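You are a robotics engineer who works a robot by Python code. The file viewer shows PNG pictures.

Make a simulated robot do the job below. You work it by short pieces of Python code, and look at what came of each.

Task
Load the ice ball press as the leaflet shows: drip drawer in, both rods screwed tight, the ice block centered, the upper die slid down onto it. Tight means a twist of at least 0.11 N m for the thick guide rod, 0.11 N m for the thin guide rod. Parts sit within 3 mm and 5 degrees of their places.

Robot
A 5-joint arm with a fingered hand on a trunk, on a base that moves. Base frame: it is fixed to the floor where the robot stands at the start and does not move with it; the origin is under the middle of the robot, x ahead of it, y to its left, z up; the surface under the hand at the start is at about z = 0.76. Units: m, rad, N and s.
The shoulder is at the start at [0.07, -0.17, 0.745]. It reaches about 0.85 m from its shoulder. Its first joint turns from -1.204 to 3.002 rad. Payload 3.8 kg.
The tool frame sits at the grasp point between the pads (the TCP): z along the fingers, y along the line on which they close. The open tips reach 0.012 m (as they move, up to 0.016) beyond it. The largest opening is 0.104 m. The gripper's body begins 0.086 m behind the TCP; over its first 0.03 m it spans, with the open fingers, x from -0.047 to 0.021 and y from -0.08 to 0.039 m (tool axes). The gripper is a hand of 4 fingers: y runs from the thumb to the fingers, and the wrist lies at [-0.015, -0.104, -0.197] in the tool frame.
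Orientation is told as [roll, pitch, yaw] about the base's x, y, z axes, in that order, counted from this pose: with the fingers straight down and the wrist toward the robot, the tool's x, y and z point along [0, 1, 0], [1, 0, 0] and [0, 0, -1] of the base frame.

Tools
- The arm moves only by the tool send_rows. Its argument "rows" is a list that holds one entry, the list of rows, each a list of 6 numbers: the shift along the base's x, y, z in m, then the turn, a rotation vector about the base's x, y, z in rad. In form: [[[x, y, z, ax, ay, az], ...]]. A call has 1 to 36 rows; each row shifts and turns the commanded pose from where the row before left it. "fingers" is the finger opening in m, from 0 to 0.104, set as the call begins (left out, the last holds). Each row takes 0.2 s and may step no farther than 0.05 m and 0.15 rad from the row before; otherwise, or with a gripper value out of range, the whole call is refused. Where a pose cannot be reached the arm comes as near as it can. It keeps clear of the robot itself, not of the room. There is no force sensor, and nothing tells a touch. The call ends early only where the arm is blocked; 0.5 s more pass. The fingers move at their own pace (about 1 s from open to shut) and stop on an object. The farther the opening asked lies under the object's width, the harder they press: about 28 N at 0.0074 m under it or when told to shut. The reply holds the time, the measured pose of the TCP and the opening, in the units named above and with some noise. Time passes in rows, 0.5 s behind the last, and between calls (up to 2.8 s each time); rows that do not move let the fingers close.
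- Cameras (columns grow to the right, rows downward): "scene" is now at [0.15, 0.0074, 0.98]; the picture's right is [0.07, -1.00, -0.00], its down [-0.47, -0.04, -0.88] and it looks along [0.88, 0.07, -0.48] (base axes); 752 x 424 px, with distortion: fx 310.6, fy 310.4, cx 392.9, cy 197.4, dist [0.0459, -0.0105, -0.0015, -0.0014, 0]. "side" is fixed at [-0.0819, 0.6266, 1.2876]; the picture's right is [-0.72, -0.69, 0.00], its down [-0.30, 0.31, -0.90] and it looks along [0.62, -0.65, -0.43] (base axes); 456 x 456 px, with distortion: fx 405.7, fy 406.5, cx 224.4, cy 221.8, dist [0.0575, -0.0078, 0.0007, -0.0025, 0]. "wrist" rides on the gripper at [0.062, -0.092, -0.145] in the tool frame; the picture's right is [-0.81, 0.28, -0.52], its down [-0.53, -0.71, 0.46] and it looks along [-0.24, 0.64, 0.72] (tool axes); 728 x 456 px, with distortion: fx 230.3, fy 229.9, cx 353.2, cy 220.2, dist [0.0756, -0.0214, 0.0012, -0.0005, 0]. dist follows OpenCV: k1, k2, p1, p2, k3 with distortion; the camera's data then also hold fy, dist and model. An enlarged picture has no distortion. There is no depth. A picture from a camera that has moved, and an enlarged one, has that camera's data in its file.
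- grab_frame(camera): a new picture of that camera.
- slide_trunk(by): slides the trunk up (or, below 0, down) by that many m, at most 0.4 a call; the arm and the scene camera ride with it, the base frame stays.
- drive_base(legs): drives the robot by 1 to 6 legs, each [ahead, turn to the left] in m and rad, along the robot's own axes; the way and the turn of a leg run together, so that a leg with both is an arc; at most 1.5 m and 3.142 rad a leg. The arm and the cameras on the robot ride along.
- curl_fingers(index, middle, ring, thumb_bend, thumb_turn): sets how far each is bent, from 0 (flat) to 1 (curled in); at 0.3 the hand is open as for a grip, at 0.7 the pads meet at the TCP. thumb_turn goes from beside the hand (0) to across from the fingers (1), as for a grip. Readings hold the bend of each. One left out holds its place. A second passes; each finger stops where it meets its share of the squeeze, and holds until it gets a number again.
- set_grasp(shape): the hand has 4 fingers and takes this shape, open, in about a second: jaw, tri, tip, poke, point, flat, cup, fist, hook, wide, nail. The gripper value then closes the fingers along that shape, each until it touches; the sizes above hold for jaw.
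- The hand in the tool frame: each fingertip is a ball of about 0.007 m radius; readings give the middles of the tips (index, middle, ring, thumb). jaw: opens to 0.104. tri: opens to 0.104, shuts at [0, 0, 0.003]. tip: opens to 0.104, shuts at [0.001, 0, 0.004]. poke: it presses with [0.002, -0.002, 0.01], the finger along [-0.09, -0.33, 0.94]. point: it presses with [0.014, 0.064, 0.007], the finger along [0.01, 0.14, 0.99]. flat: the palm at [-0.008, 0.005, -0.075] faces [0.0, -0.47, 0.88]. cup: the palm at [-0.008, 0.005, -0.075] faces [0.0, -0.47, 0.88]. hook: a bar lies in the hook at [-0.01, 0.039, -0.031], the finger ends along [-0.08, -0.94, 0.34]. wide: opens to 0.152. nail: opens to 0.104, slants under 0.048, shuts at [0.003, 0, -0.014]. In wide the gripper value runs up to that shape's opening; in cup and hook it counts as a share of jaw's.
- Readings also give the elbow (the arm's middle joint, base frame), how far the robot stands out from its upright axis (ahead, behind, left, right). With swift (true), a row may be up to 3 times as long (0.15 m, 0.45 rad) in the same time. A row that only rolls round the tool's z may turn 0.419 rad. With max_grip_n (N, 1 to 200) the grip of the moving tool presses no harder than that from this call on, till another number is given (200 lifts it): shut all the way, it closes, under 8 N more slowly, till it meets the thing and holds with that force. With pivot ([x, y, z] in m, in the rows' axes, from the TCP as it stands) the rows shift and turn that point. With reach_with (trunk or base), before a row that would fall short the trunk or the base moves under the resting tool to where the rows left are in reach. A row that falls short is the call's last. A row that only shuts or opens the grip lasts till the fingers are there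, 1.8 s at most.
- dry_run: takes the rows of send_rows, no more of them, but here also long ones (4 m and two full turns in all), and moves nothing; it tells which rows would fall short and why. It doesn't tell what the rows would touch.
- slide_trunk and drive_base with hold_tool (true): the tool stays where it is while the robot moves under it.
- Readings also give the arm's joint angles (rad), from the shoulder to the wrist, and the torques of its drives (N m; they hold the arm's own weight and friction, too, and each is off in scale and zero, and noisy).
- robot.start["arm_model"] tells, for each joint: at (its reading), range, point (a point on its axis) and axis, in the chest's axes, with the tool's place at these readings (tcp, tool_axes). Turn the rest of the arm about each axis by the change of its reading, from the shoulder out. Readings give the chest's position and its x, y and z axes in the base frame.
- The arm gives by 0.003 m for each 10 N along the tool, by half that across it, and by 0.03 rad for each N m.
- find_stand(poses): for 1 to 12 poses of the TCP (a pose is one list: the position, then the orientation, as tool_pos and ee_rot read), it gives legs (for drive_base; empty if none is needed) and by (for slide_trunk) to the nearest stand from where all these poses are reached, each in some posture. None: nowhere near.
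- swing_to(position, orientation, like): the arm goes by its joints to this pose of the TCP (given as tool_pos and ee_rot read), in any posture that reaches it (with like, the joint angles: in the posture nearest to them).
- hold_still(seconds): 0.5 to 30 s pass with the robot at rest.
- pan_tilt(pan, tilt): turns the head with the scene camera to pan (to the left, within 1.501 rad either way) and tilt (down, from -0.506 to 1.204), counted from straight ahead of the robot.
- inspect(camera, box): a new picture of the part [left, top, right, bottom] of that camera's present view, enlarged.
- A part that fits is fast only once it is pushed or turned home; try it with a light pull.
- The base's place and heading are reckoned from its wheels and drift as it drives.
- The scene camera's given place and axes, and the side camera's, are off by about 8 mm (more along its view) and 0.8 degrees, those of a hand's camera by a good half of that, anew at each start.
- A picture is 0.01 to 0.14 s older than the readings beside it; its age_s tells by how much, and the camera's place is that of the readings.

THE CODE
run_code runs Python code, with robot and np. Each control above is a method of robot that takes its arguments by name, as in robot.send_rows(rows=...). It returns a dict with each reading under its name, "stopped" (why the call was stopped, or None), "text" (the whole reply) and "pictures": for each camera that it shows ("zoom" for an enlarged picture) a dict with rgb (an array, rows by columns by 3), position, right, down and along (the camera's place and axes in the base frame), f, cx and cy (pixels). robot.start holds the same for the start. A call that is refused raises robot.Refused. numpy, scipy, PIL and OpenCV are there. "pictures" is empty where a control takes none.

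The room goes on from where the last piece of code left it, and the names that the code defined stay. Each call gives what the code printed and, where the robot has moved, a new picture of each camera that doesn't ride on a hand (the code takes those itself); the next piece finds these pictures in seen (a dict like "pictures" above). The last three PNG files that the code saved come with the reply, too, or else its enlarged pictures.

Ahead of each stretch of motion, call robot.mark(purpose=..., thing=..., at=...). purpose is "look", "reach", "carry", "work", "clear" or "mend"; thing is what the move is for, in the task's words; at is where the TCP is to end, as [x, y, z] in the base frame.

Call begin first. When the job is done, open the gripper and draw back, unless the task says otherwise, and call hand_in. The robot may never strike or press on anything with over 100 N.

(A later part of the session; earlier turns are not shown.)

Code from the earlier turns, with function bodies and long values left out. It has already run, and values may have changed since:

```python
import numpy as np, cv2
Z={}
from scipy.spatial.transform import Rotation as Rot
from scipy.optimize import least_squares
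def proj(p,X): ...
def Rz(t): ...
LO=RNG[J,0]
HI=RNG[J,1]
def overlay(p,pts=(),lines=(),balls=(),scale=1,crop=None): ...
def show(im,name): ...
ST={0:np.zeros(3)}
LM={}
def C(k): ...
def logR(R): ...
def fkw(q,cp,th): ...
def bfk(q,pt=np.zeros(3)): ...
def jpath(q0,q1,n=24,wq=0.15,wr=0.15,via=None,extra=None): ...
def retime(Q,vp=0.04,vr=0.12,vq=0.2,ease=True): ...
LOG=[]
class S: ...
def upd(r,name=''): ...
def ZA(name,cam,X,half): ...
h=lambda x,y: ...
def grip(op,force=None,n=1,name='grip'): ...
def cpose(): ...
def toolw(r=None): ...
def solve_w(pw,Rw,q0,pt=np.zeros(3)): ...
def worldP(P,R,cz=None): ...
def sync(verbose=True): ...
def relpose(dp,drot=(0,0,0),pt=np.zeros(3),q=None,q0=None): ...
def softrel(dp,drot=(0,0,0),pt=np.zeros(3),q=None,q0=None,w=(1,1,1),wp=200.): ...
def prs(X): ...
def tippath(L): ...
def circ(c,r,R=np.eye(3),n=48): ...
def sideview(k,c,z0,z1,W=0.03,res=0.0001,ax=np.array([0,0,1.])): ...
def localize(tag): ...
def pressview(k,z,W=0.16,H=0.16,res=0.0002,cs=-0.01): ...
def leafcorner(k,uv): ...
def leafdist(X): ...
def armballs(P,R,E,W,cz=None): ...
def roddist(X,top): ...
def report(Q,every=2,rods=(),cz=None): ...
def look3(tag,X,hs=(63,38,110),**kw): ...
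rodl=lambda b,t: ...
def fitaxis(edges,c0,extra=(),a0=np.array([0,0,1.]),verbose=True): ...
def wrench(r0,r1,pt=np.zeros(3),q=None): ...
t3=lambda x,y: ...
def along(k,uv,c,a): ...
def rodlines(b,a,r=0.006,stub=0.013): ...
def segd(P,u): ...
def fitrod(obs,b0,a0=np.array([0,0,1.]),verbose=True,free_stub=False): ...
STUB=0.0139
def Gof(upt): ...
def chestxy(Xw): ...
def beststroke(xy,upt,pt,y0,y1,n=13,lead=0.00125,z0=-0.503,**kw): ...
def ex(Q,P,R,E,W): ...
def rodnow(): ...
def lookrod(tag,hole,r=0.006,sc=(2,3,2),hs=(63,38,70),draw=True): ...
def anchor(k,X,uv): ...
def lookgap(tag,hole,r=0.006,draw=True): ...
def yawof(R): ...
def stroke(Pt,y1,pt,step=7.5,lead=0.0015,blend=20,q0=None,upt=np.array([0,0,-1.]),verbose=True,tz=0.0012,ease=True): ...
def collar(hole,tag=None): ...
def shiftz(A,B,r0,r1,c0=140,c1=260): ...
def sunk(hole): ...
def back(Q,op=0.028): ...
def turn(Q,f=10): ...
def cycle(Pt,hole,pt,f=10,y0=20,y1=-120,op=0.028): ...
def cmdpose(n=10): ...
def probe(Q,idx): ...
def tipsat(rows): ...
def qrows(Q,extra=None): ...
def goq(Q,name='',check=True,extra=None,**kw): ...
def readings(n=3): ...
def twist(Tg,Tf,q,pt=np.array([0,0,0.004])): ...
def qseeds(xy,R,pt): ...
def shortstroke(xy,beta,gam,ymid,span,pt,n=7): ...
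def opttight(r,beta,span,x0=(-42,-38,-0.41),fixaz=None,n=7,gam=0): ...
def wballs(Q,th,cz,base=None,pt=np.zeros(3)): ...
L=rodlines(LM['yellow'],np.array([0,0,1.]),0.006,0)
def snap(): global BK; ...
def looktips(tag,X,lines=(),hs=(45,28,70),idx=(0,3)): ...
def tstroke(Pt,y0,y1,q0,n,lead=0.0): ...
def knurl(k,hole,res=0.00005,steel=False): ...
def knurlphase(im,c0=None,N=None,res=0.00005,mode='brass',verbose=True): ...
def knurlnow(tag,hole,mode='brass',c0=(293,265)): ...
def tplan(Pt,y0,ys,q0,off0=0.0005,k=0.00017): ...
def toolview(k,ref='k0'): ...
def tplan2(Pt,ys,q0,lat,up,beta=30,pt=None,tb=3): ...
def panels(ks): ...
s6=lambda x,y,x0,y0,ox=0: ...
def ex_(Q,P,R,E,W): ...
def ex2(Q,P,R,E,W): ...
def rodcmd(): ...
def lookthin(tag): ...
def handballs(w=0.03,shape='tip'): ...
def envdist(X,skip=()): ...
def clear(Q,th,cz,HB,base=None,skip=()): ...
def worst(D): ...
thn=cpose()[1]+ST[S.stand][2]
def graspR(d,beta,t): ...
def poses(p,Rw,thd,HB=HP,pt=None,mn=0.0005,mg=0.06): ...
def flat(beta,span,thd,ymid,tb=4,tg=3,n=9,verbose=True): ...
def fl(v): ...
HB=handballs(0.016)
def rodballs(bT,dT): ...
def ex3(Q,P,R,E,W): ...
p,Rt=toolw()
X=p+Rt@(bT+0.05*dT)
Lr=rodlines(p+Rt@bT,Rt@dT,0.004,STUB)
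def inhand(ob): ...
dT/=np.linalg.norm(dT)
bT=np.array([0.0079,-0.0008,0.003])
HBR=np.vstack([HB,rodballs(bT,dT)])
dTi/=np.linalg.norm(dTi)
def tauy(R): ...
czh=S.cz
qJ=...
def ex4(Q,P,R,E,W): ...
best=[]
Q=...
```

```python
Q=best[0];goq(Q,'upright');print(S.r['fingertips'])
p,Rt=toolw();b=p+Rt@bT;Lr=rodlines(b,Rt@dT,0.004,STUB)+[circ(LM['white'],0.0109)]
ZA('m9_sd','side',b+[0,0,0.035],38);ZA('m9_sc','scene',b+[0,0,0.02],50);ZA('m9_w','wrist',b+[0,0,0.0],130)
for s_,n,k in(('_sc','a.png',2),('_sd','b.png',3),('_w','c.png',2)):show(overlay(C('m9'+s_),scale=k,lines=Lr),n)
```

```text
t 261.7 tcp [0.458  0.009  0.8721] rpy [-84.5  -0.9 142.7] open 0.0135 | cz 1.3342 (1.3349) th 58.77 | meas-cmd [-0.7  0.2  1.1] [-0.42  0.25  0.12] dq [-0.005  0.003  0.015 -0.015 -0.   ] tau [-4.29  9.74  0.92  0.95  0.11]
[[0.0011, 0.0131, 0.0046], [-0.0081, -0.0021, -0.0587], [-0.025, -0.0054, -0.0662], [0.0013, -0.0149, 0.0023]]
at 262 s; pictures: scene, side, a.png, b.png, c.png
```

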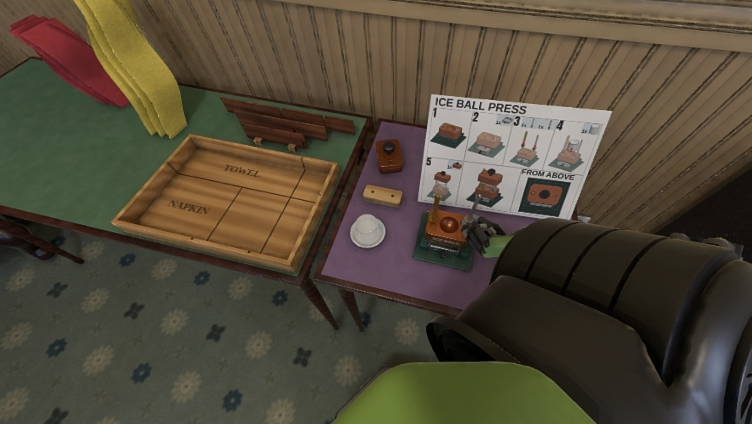

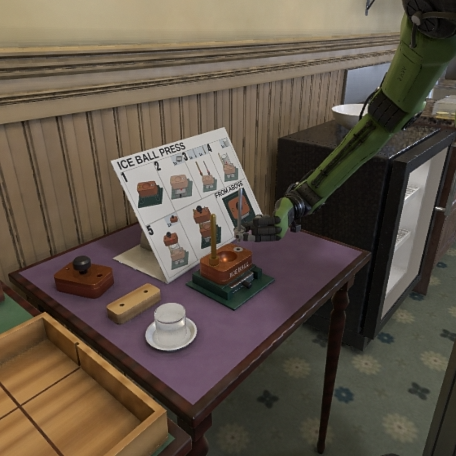

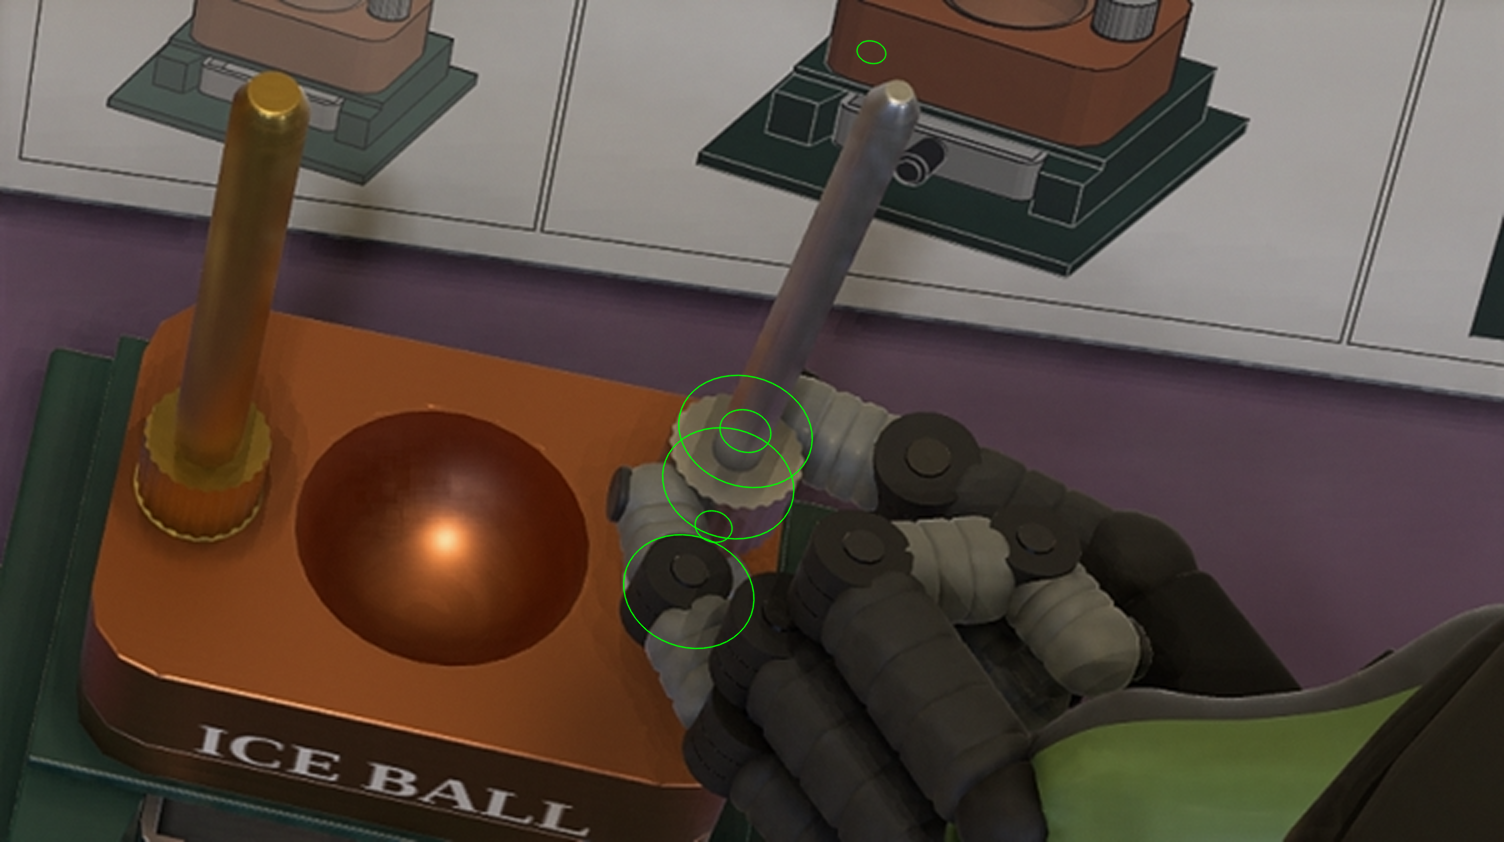

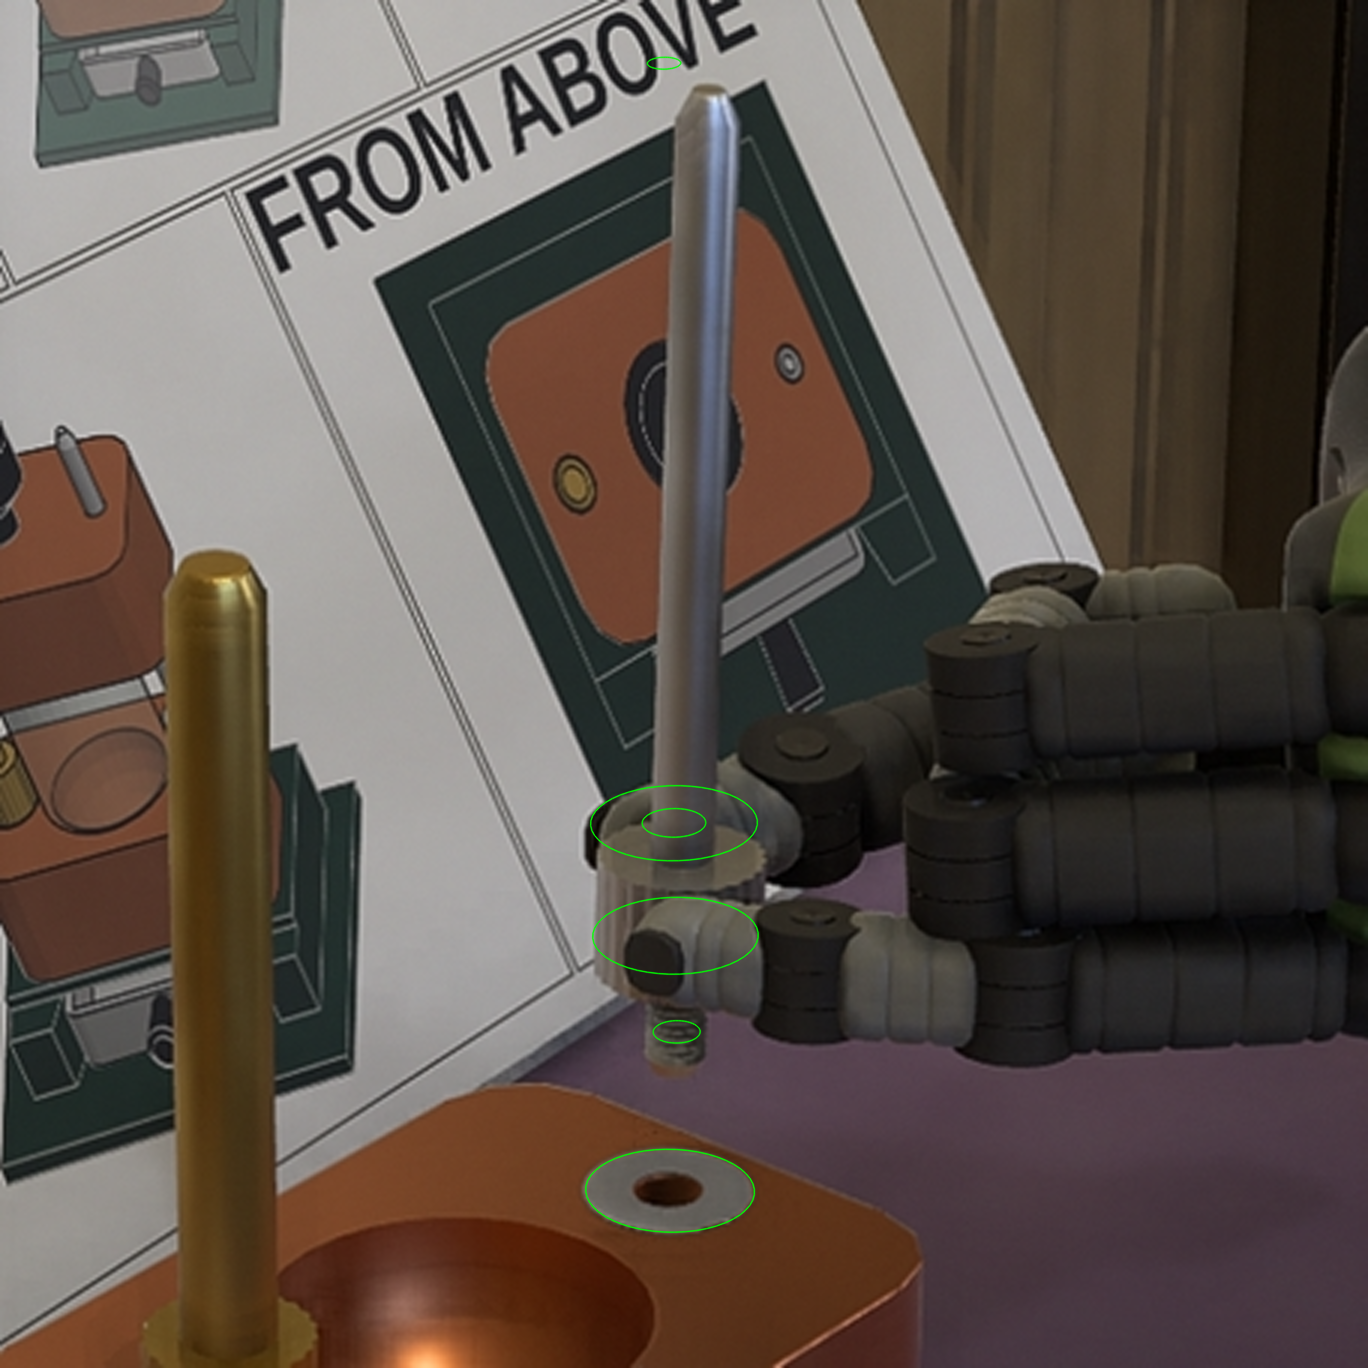

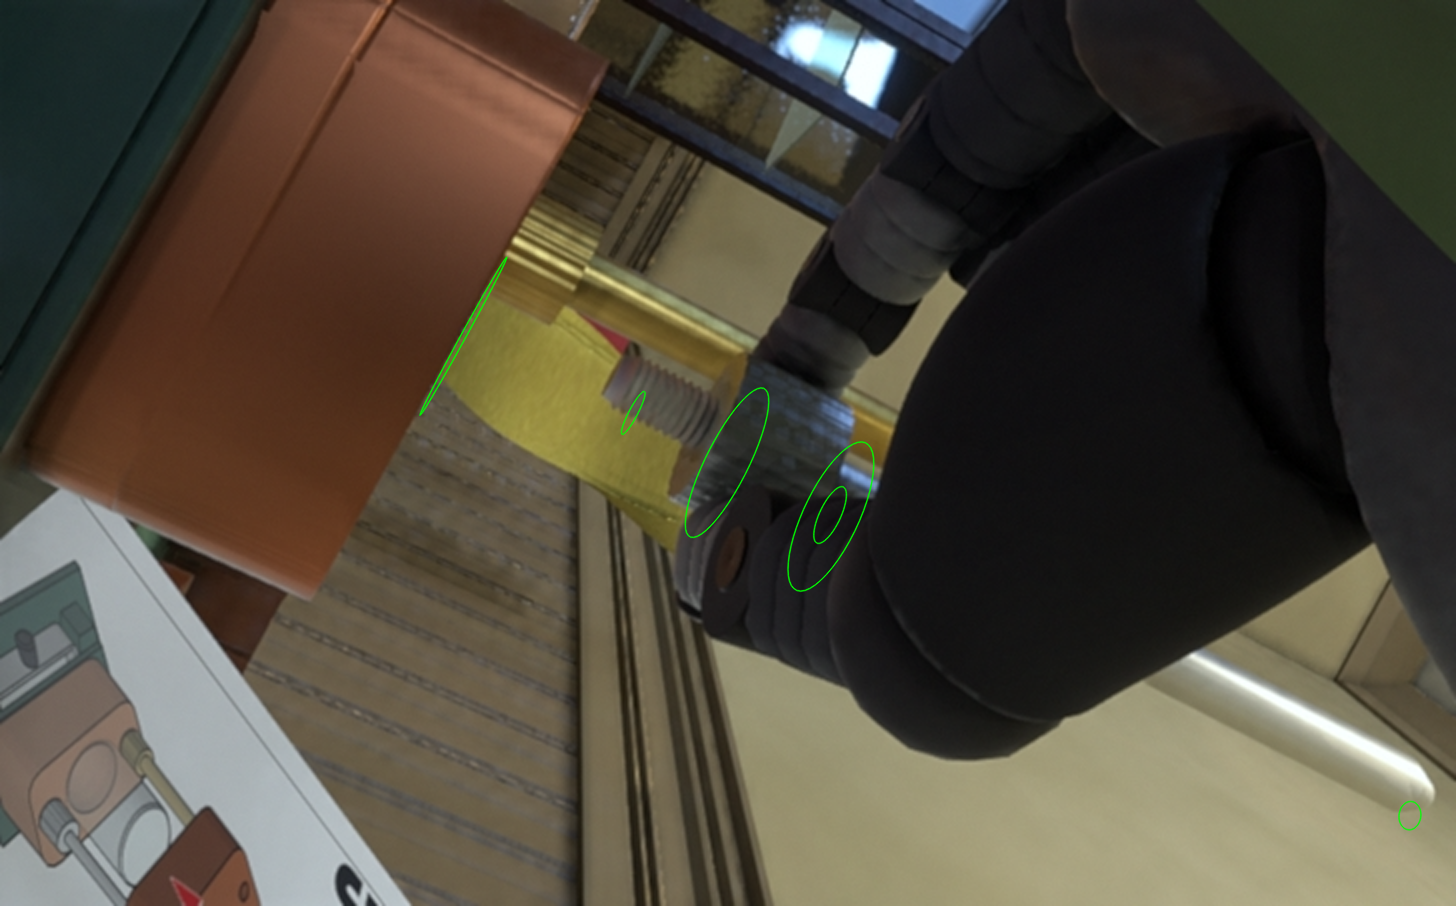

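```python
import inspect as _ins
print([ (k,Z[k]['rgb'].shape,Z[k]['f']) for k in ['m9_sd','m9_sc','m9_w']])
t3_=lambda x,y:((x+0.5)/3-0.5,(y+0.5)/3-0.5)
ob=[('m9_sd',t3_(710,90),0.118),('m9_sd',t3_(682,858),0.016),('m9_sd',t3_(673,1070),-STUB),
    ('m9_sc',h(899,92),0.118),('m9_sc',h(738,451),0.016),('m9_w',h(619,375),-STUB),('m9_w',h(1428,790),0.118)]
b,d=inhand(ob)
print(b,d,'stub',b-STUB*d-LM['white'])
L2=rodlines(b,d,0.004,STUB)+[circ(LM['white'],0.0045)]
show(overlay(C('m9_sd'),lines=L2,scale=3),'a.png');show(overlay(C('m9_sc'),lines=L2,scale=2),'b.png');show(overlay(C('m9_w'),lines=L2,scale=2),'c.png')
```

```text
[('m9_sd', (456, 456, 3), 2434.1), ('m9_sc', (421, 752, 3), 2334.1), ('m9_w', (453, 728, 3), 652.6)]
res [ 0.6 -0.3  0.4 -0.3  0.4 -0.3 -0.8  0.8 -1.1  0.6 -0.1  0.7 -0.4  1.2 -0. ] b [11.2  2.4  3.1] d [-0.992 -0.007 -0.122] beta -83.0
[0.4591 0.0067 0.8607] [ 0.0014 -0.0353  0.9994] stub [-0.0033  0.0027  0.0202]
at 262 s; pictures: a.png, b.png, c.png
```

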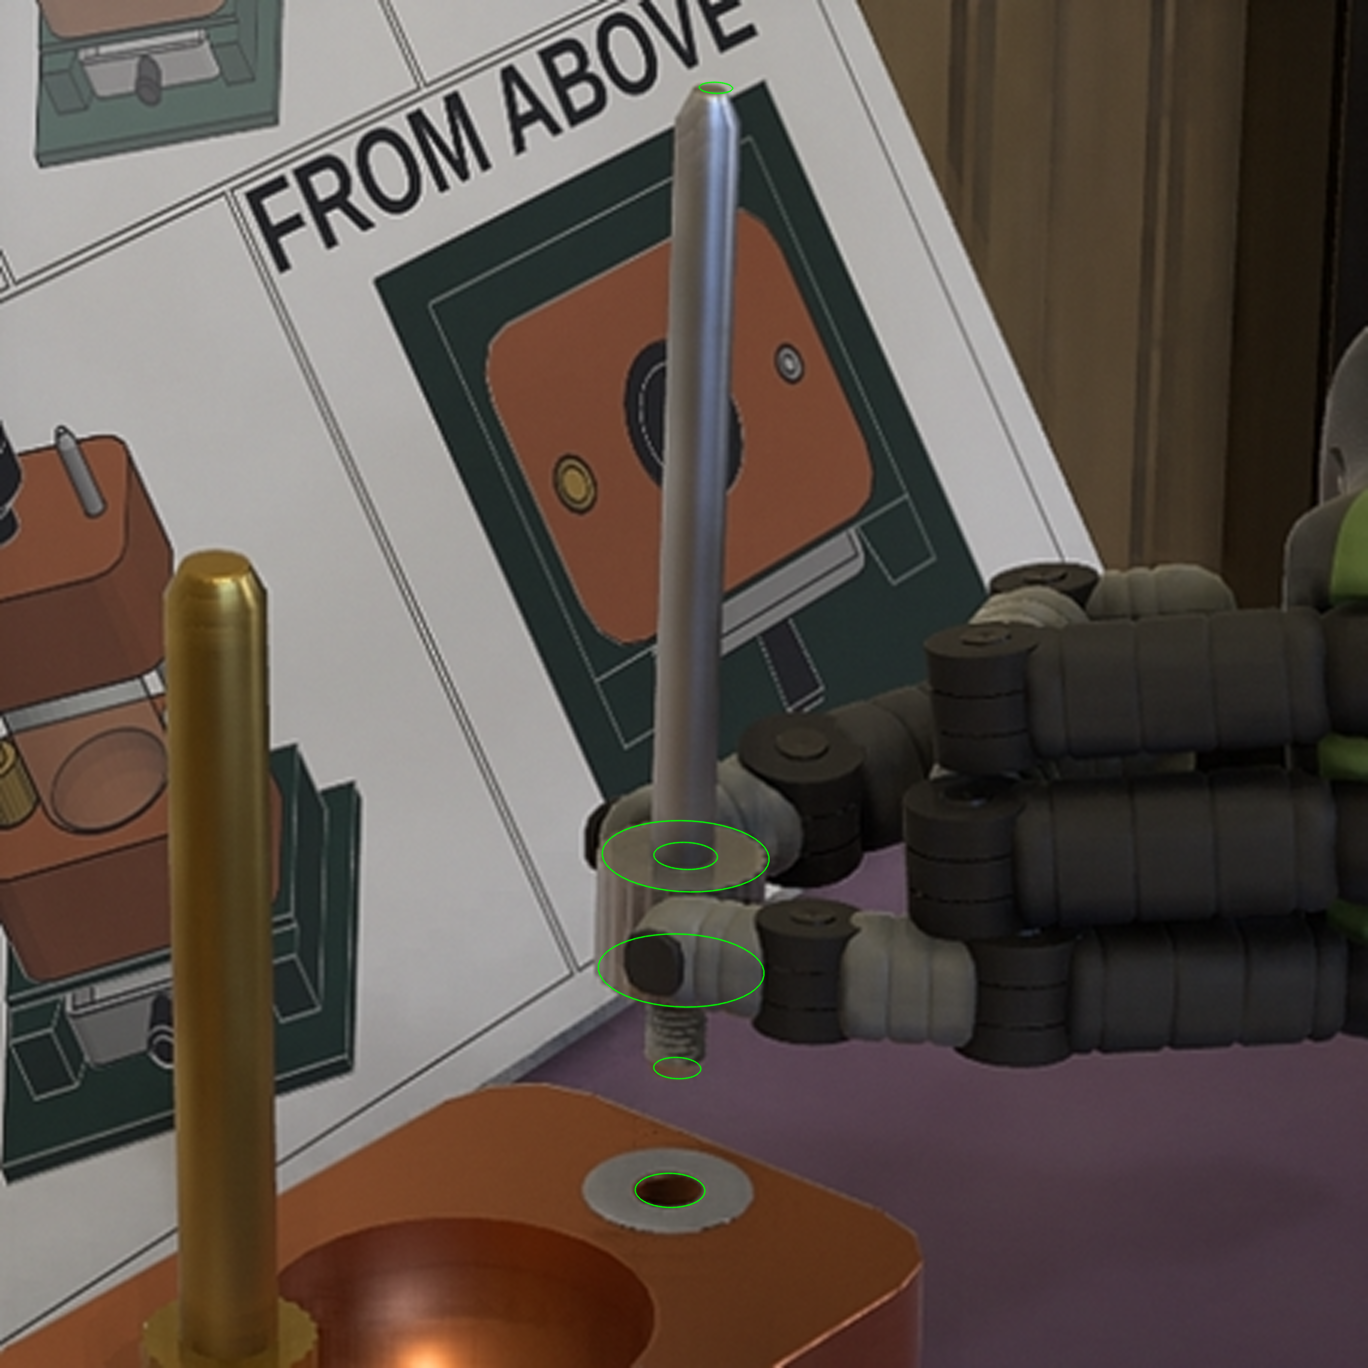

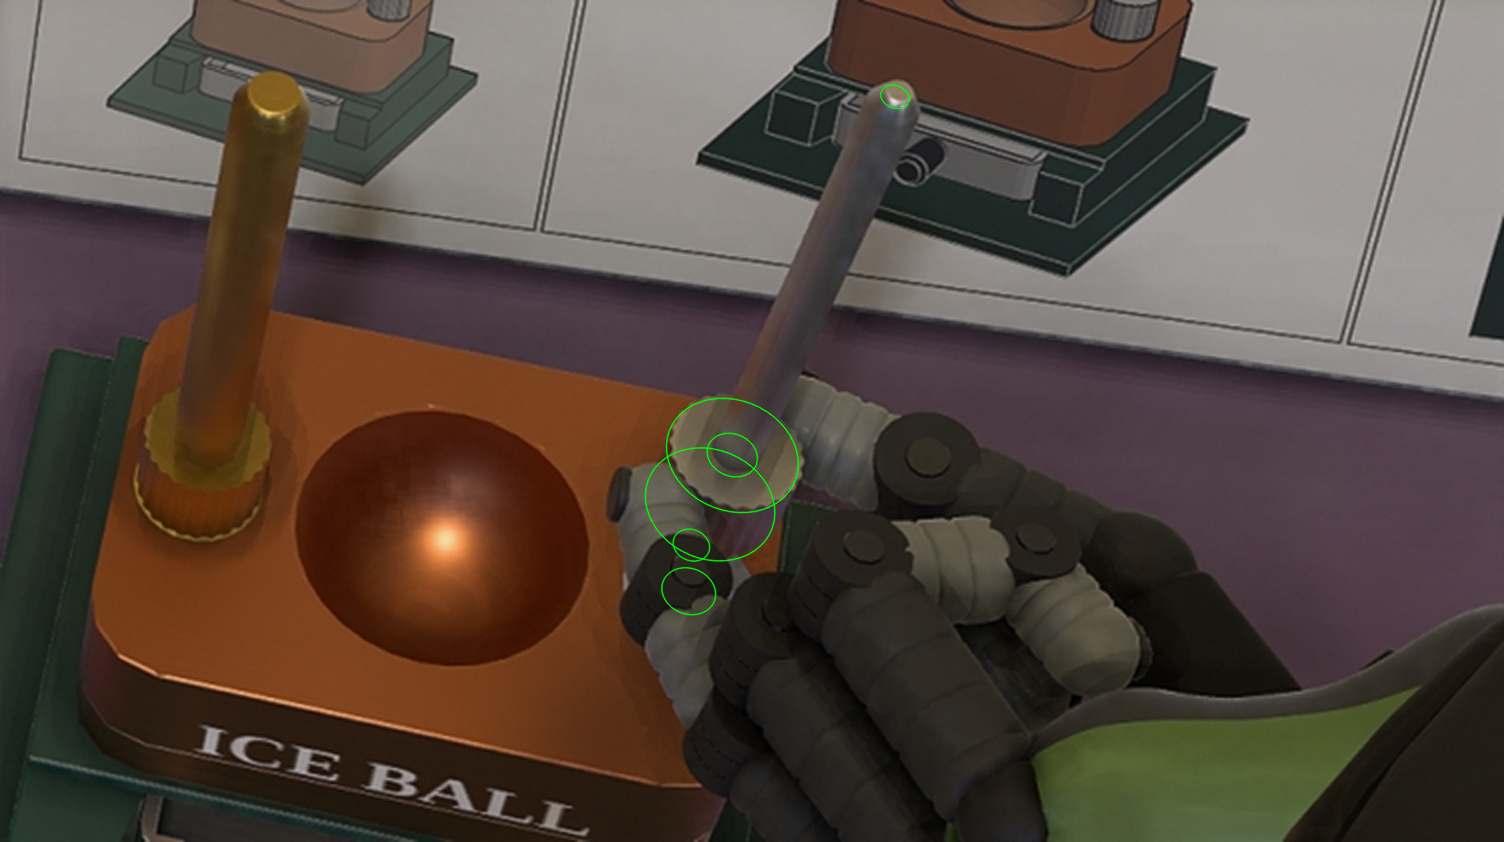

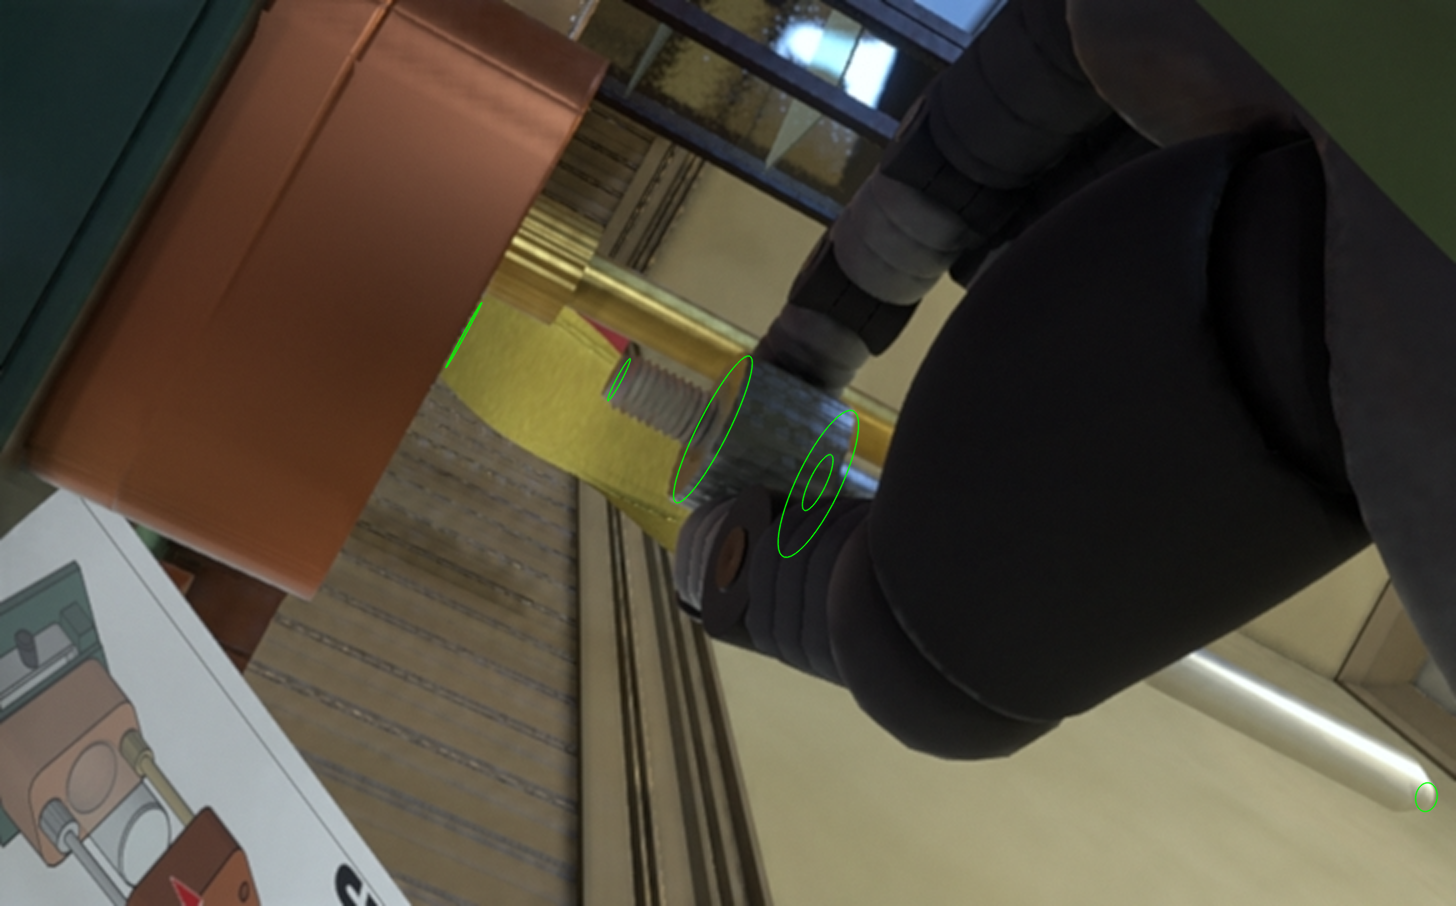

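```python
p,Rt=toolw()
cp,th=cpose();thw=th+ST[S.stand][2]
Pc,Rc,_,_=fkw(S.q,(0,0,0),thw)
bT=Rt.T@(b-p);dT=Rt.T@d
print(bT,dT,np.degrees(thw),np.degrees(thn), 'Rt vs Rc',np.degrees(logR(Rt@Rc.T)))
stubT=bT-STUB*dT
off=LM['white']-(b-STUB*d);print(off)
rv=np.cross(d,[0,0,1.])
for dz in (0.004,0,-0.005,-0.0102):
  for dy in (-10,-5,0,5,10):
    R_=Rot.from_rotvec([0,0,np.radians(dy)])*Rot.from_rotvec(rv)
    q,sl=relpose(off+[0,0,dz],R_.as_rotvec(),stubT)
    cl=clear(q,thn,S.cz+sl,handballs(0.016))
    print(dz,dy,q.round(3),'slide %.4f'%sl,{k:round(float(v.min())*1000,1) for k,v in cl.items()})
```

```text
[0.0112 0.0024 0.0031] [-0.9924 -0.0068 -0.1225] 58.15625014997901 58.15636049048692 Rt vs Rc [-0.4205  0.2554  0.1201]
[ 0.0033 -0.0027 -0.0202]
0.004 -10 [-0.604  0.67   1.076  1.106 -0.967] slide 0.0315 {'table': 22.7, 'leaf': 114.0, 'plate': 77.4, 'roof': 56.3, 'die': 19.8, 'thick': 60.2, 'ice': 211.1, 'stand': 196.6}
0.004 -5 [-0.656  0.747  1.139  1.129 -0.935] slide 0.0079 {'table': 22.7, 'leaf': 113.0, 'plate': 77.4, 'roof': 56.3, 'die': 19.8, 'thick': 60.9, 'ice': 211.5, 'stand': 197.5}
0.004 0 [-0.698  0.822  1.18   1.165 -0.907] slide -0.0138 {'table': 22.7, 'leaf': 112.1, 'plate': 77.4, 'roof': 56.3, 'die': 19.8, 'thick': 61.7, 'ice': 212.1, 'stand': 198.4}
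0.004 5 [-0.732  0.896  1.206  1.212 -0.884] slide -0.0342 {'table': 22.7, 'leaf': 111.3, 'plate': 77.6, 'roof': 56.3, 'die': 19.8, 'thick': 62.6, 'ice': 212.8, 'stand': 199.4}
0.004 10 [-0.761  0.968  1.221  1.266 -0.864] slide -0.0537 {'table': 22.7, 'leaf': 96.3, 'plate': 78.3, 'roof': 56.3, 'die': 19.8, 'thick': 63.5, 'ice': 213.5, 'stand': 200.4}
0 -10 [-0.604  0.67   1.076  1.106 -0.967] slide 0.0275 {'table': 18.7, 'leaf': 112.0, 'plate': 73.4, 'roof': 52.3, 'die': 15.8, 'thick': 60.2, 'ice': 210.5, 'stand': 195.3}
0 -5 [-0.656  0.747  1.139  1.129 -0.935] slide 0.0039 {'table': 18.7, 'leaf': 111.0, 'plate': 73.4, 'roof': 52.3, 'die': 15.8, 'thick': 60.9, 'ice': 211.0, 'stand': 196.2}
0 0 [-0.698  0.822  1.18   1.165 -0.907] slide -0.0178 {'table': 18.7, 'leaf': 110.1, 'plate': 73.4, 'roof': 52.3, 'die': 15.8, 'thick': 61.7, 'ice': 211.5, 'stand': 197.1}
0 5 [-0.732  0.896  1.206  1.212 -0.884] slide -0.0382 {'table': 18.7, 'leaf': 109.3, 'plate': 73.6, 'roof': 52.3, 'die': 15.8, 'thick': 62.6, 'ice': 212.2, 'stand': 198.1}
0 10 [-0.761  0.968  1.221  1.266 -0.864] slide -0.0577 {'table': 18.7, 'leaf': 95.1, 'plate': 74.3, 'roof': 52.3, 'die': 15.8, 'thick': 63.5, 'ice': 212.9, 'stand': 199.1}
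-0.005 -10 [-0.604  0.67   1.076  1.106 -0.967] slide 0.0225 {'table': 13.7, 'leaf': 109.5, 'plate': 68.4, 'roof': 47.3, 'die': 10.8, 'thick': 60.2, 'ice': 209.9, 'stand': 193.8}
-0.005 -5 [-0.656  0.747  1.139  1.129 -0.935] slide -0.0011 {'table': 13.7, 'leaf': 108.5, 'plate': 68.4, 'roof': 47.3, 'die': 10.8, 'thick': 60.9, 'ice': 210.4, 'stand': 194.7}
-0.005 0 [-0.698  0.822  1.18   1.165 -0.907] slide -0.0228 {'table': 13.7, 'leaf': 107.6, 'plate': 68.4, 'roof': 47.3, 'die': 10.8, 'thick': 61.7, 'ice': 210.9, 'stand': 195.6}
-0.005 5 [-0.732  0.896  1.206  1.212 -0.884] slide -0.0432 {'table': 13.7, 'leaf': 106.8, 'plate': 68.7, 'roof': 47.3, 'die': 10.8, 'thick': 62.6, 'ice': 211.6, 'stand': 196.6}
-0.005 10 [-0.761  0.968  1.221  1.266 -0.864] slide -0.0627 {'table': 13.7, 'leaf': 93.8, 'plate': 69.4, 'roof': 47.3, 'die': 10.8, 'thick': 63.5, 'ice': 212.3, 'stand': 197.7}
-0.0102 -10 [-0.604  0.67   1.076  1.106 -0.967] slide 0.0173 {'table': 8.5, 'leaf': 106.9, 'plate': 63.2, 'roof': 42.1, 'die': 5.6, 'thick': 60.2, 'ice': 209.3, 'stand': 192.3}
-0.0102 -5 [-0.656  0.747  1.139  1.129 -0.935] slide -0.0063 {'table': 8.5, 'leaf': 105.9, 'plate': 63.2, 'roof': 42.1, 'die': 5.6, 'thick': 60.9, 'ice': 209.8, 'stand': 193.3}
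-0.0102 0 [-0.698  0.822  1.18   1.165 -0.907] slide -0.0280 {'table': 8.5, 'leaf': 105.0, 'plate': 63.2, 'roof': 42.1, 'die': 5.6, 'thick': 61.7, 'ice': 210.4, 'stand': 194.2}
-0.0102 5 [-0.732  0.896  1.206  1.212 -0.884] slide -0.0484 {'table': 8.5, 'leaf': 104.1, 'plate': 63.5, 'roof': 42.1, 'die': 5.6, 'thick': 62.6, 'ice': 211.0, 'stand': 195.2}
-0.0102 10 [-0.761  0.968  1.221  1.266 -0.864] slide -0.0679 {'table': 8.5, 'leaf': 92.6, 'plate': 64.3, 'roof': 42.1, 'die': 5.6, 'thick': 63.5, 'ice': 211.8, 'stand': 196.2}
at 262 s; pictures: none, as the robot has not moved
```

```python
from scipy.optimize import brentq
def rodrel(dp,rv=(0,0,0),pt=None,q=None):
    pt=stubT if pt is None else pt
    def g(y):
        return relpose(dp,(Rot.from_rotvec([0,0,y])*Rot.from_rotvec(rv)).as_rotvec(),pt,q=q)
    y=brentq(lambda y:g(y)[1],np.radians(-9),np.radians(9),xtol=1e-9)
    return g(y)[0],np.degrees(y)
def rodpath(dp,rv=(0,0,0),n=4,ease=True):
    s=np.linspace(0,1,n+1)[1:]
    if ease:s=np.sin(s*np.pi/2)
    return np.array([S.q]+[rodrel(np.array(dp)*f,np.array(rv)*f)[0] for f in s])
Q=rodpath(off+[0,0,0.004],rv,5);print(Q.round(3),rodrel(off+[0,0,0.004],rv)[1]);print(qrows(Q)[0].round(4))
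robot.mark(purpose='mend',thing='thin guide rod into its hole',at=[0.461,0.006,0.842])
goq(Q,'thin_down1')
X=LM['white']+[0,0,0.012]
ZA('n1_sd','side',X,38);ZA('n1_w','wrist',X,90);ZA('n1_sc','scene',LM['white']+[0,0.03,0.06],70);ZA('n1_sd2','side',LM['white']+[0,0,0.07],50)
p,Rt=toolw();b=p+Rt@bT;d=Rt@dT;print(b-STUB*d-LM['white'],d)
L2=rodlines(b,d,0.004,STUB)+[circ(LM['white'],0.0045)]
show(overlay(C('n1_sd'),lines=L2,scale=3),'a.png');show(overlay(C('n1_sc'),lines=L2+L,scale=2),'b.png');show(overlay(C('n1_w'),lines=L2+L,scale=2),'c.png')
```

```text
[[-0.684  0.805  1.165  1.2   -0.911]
 [-0.681  0.795  1.162  1.182 -0.915]
 [-0.677  0.787  1.16   1.165 -0.919]
 [-0.675  0.78   1.158  1.152 -0.922]
 [-0.673  0.776  1.156  1.143 -0.924]
 [-0.672  0.774  1.156  1.14  -0.925]] -3.223860360887922
[[ 0.0009 -0.0005 -0.005  -0.0109 -0.0005 -0.0175]
 [ 0.0009 -0.0005 -0.0045 -0.0098 -0.0002 -0.0157]
 [ 0.0007 -0.0004 -0.0035 -0.0078 -0.0001 -0.0124]
 [ 0.0005 -0.0003 -0.0023 -0.0051  0.     -0.0079]
 [ 0.0001 -0.0001 -0.0008 -0.0017  0.     -0.0028]]
t 263.0 tcp [0.4597 0.0087 0.8563] rpy [-83.4   0.2 139.6] open 0.0135 | cz 1.3342 (1.3349) th 58.77 | meas-cmd [-2.2  1.7  1.4] [-0.    0.14  0.25] dq [-0.003  0.004  0.012 -0.009  0.003] tau [-3.35  8.92  0.99  0.89  0.12]
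[-0.0014  0.0017  0.0043] [-0.0025 -0.0071  1.    ]
at 263 s; pictures: scene, side, a.png, b.png, c.png
```

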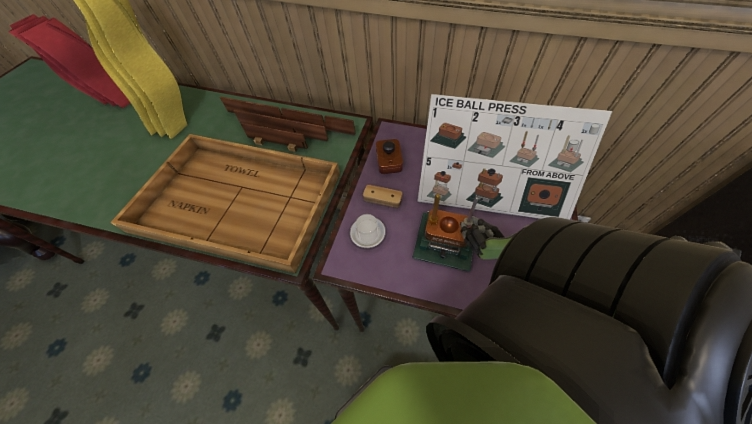

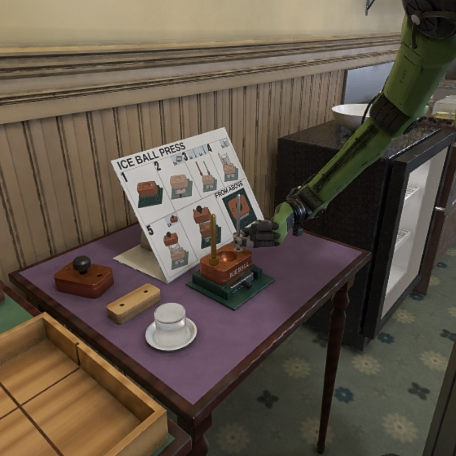

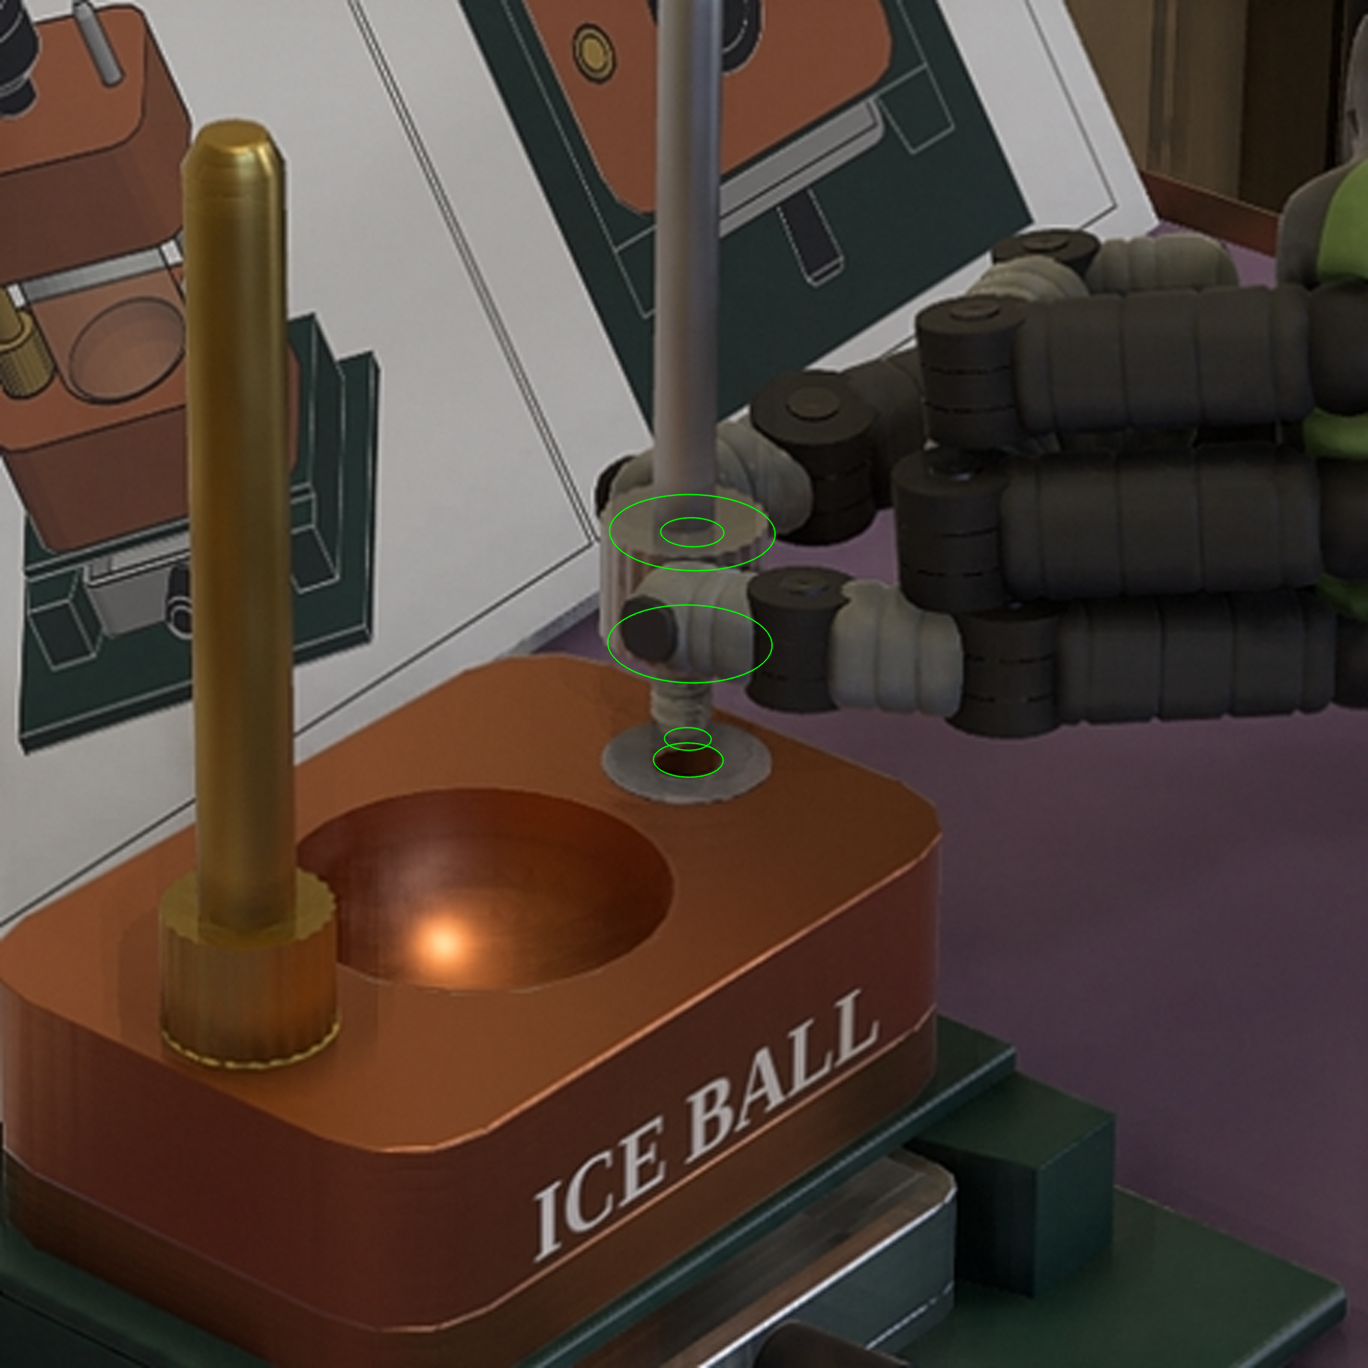

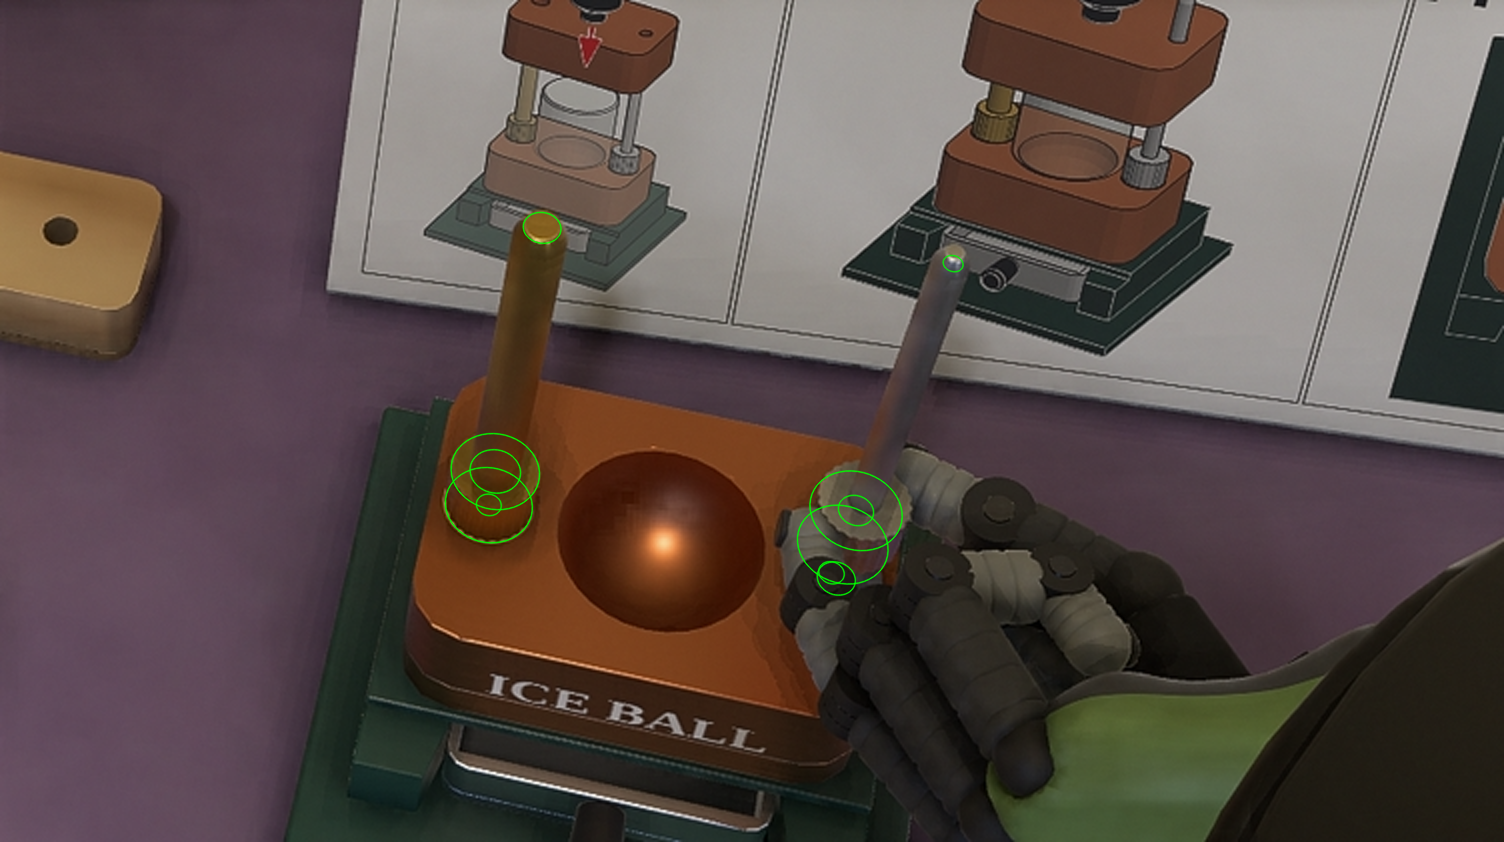

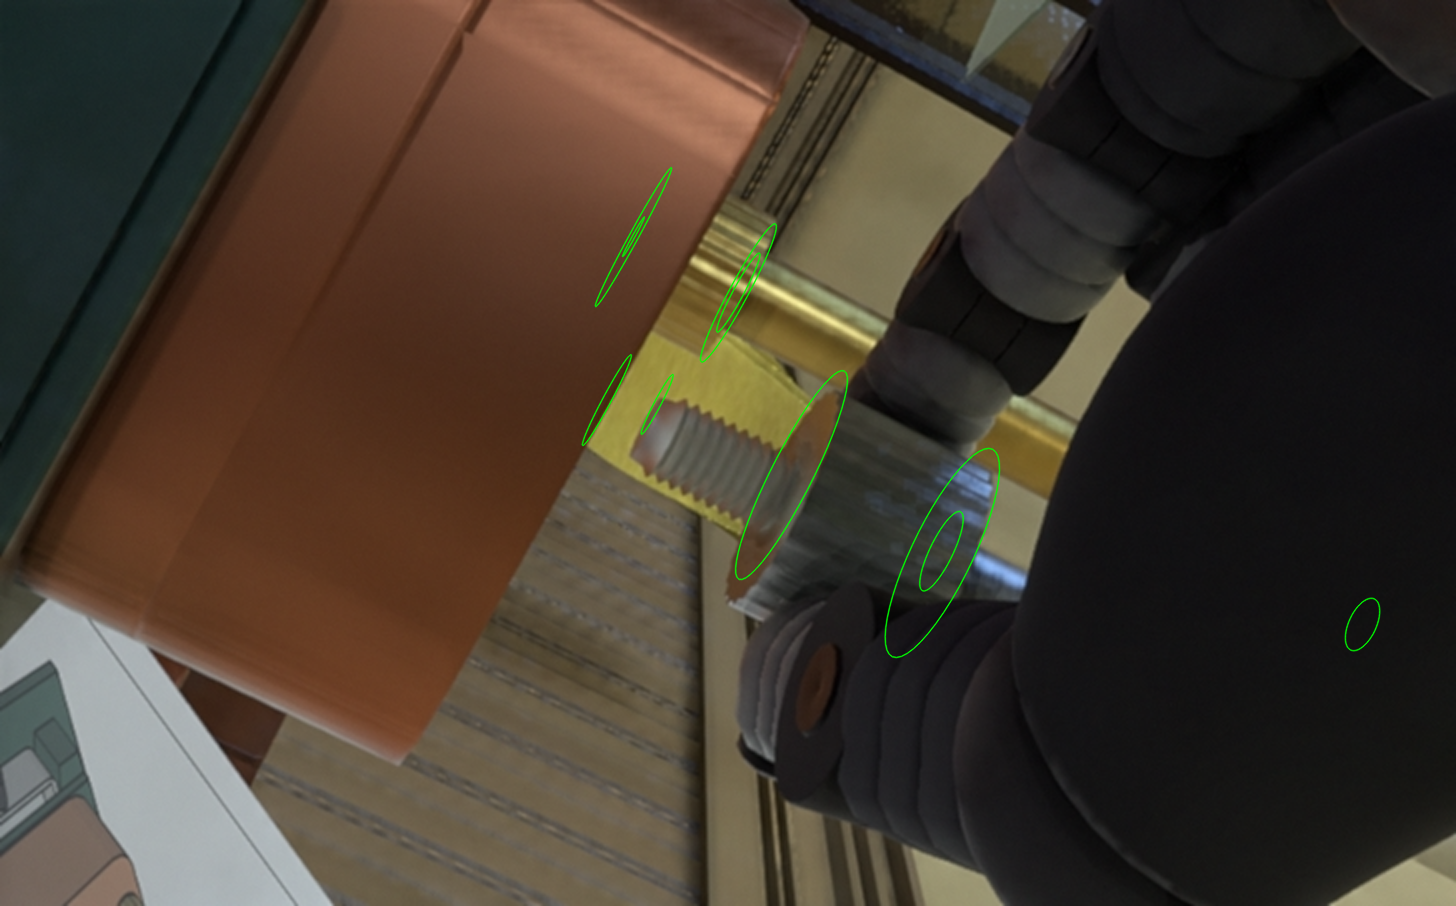

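```python
for n,r in LOG[-8:]:
    print(n,r['clock'],np.array(r['fingertips'])[[0,3]].round(4).tolist(),r['opening'],r['bend'])
X=LM['white']+[0,0,0.012]
ZA('n2_sd','side',X,20);ZA('n2_w','wrist',X,90);ZA('n2_sc','scene',LM['white']+[0,0.03,0.06],60);ZA('n2_sd2','side',LM['white']+[0,0,0.07],38)
show(overlay(C('n2_sd'),lines=L2[-1:],scale=3),'a.png');show(overlay(C('n2_sc'),lines=L,scale=2),'b.png');show(overlay(C('n2_w'),lines=L2+L,scale=2),'c.png')
```

```text
trunk 249.9 [[-0.0002, 0.022, 0.0044], [0.0005, -0.0238, 0.0024]] 0.0295 [0.57, 0.93, 0.95, 0.57, 1.0]
grip 251.4 [[0.0004, 0.0133, 0.0037], [0.0001, -0.0163, 0.0016]] 0.0151 [0.65, 0.97, 0.99, 0.63, 1.0]
draw 252.3 [[0.0004, 0.0133, 0.0037], [-0.0005, -0.0149, 0.002]] 0.015 [0.65, 1.0, 1.0, 0.63, 1.0]
trunk 254.8 [[0.0004, 0.0133, 0.0037], [-0.0005, -0.0149, 0.002]] 0.0147 [0.65, 1.0, 1.0, 0.63, 1.0]
grip 255.4 [[0.0011, 0.0131, 0.0046], [-0.0005, -0.0149, 0.002]] 0.0137 [0.65, 1.0, 1.0, 0.63, 1.0]
still 256.4 [[0.0011, 0.0131, 0.0046], [-0.0005, -0.0149, 0.002]] 0.0136 [0.65, 1.0, 1.0, 0.63, 1.0]
upright 261.7 [[0.0011, 0.0131, 0.0046], [0.0013, -0.0149, 0.0023]] 0.0135 [0.65, 1.0, 1.0, 0.63, 1.0]
thin_down1 263.0 [[0.0011, 0.0131, 0.0046], [0.0013, -0.0149, 0.0023]] 0.0135 [0.65, 1.0, 1.0, 0.63, 1.0]
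at 263 s; pictures: a.png, b.png, c.png
```

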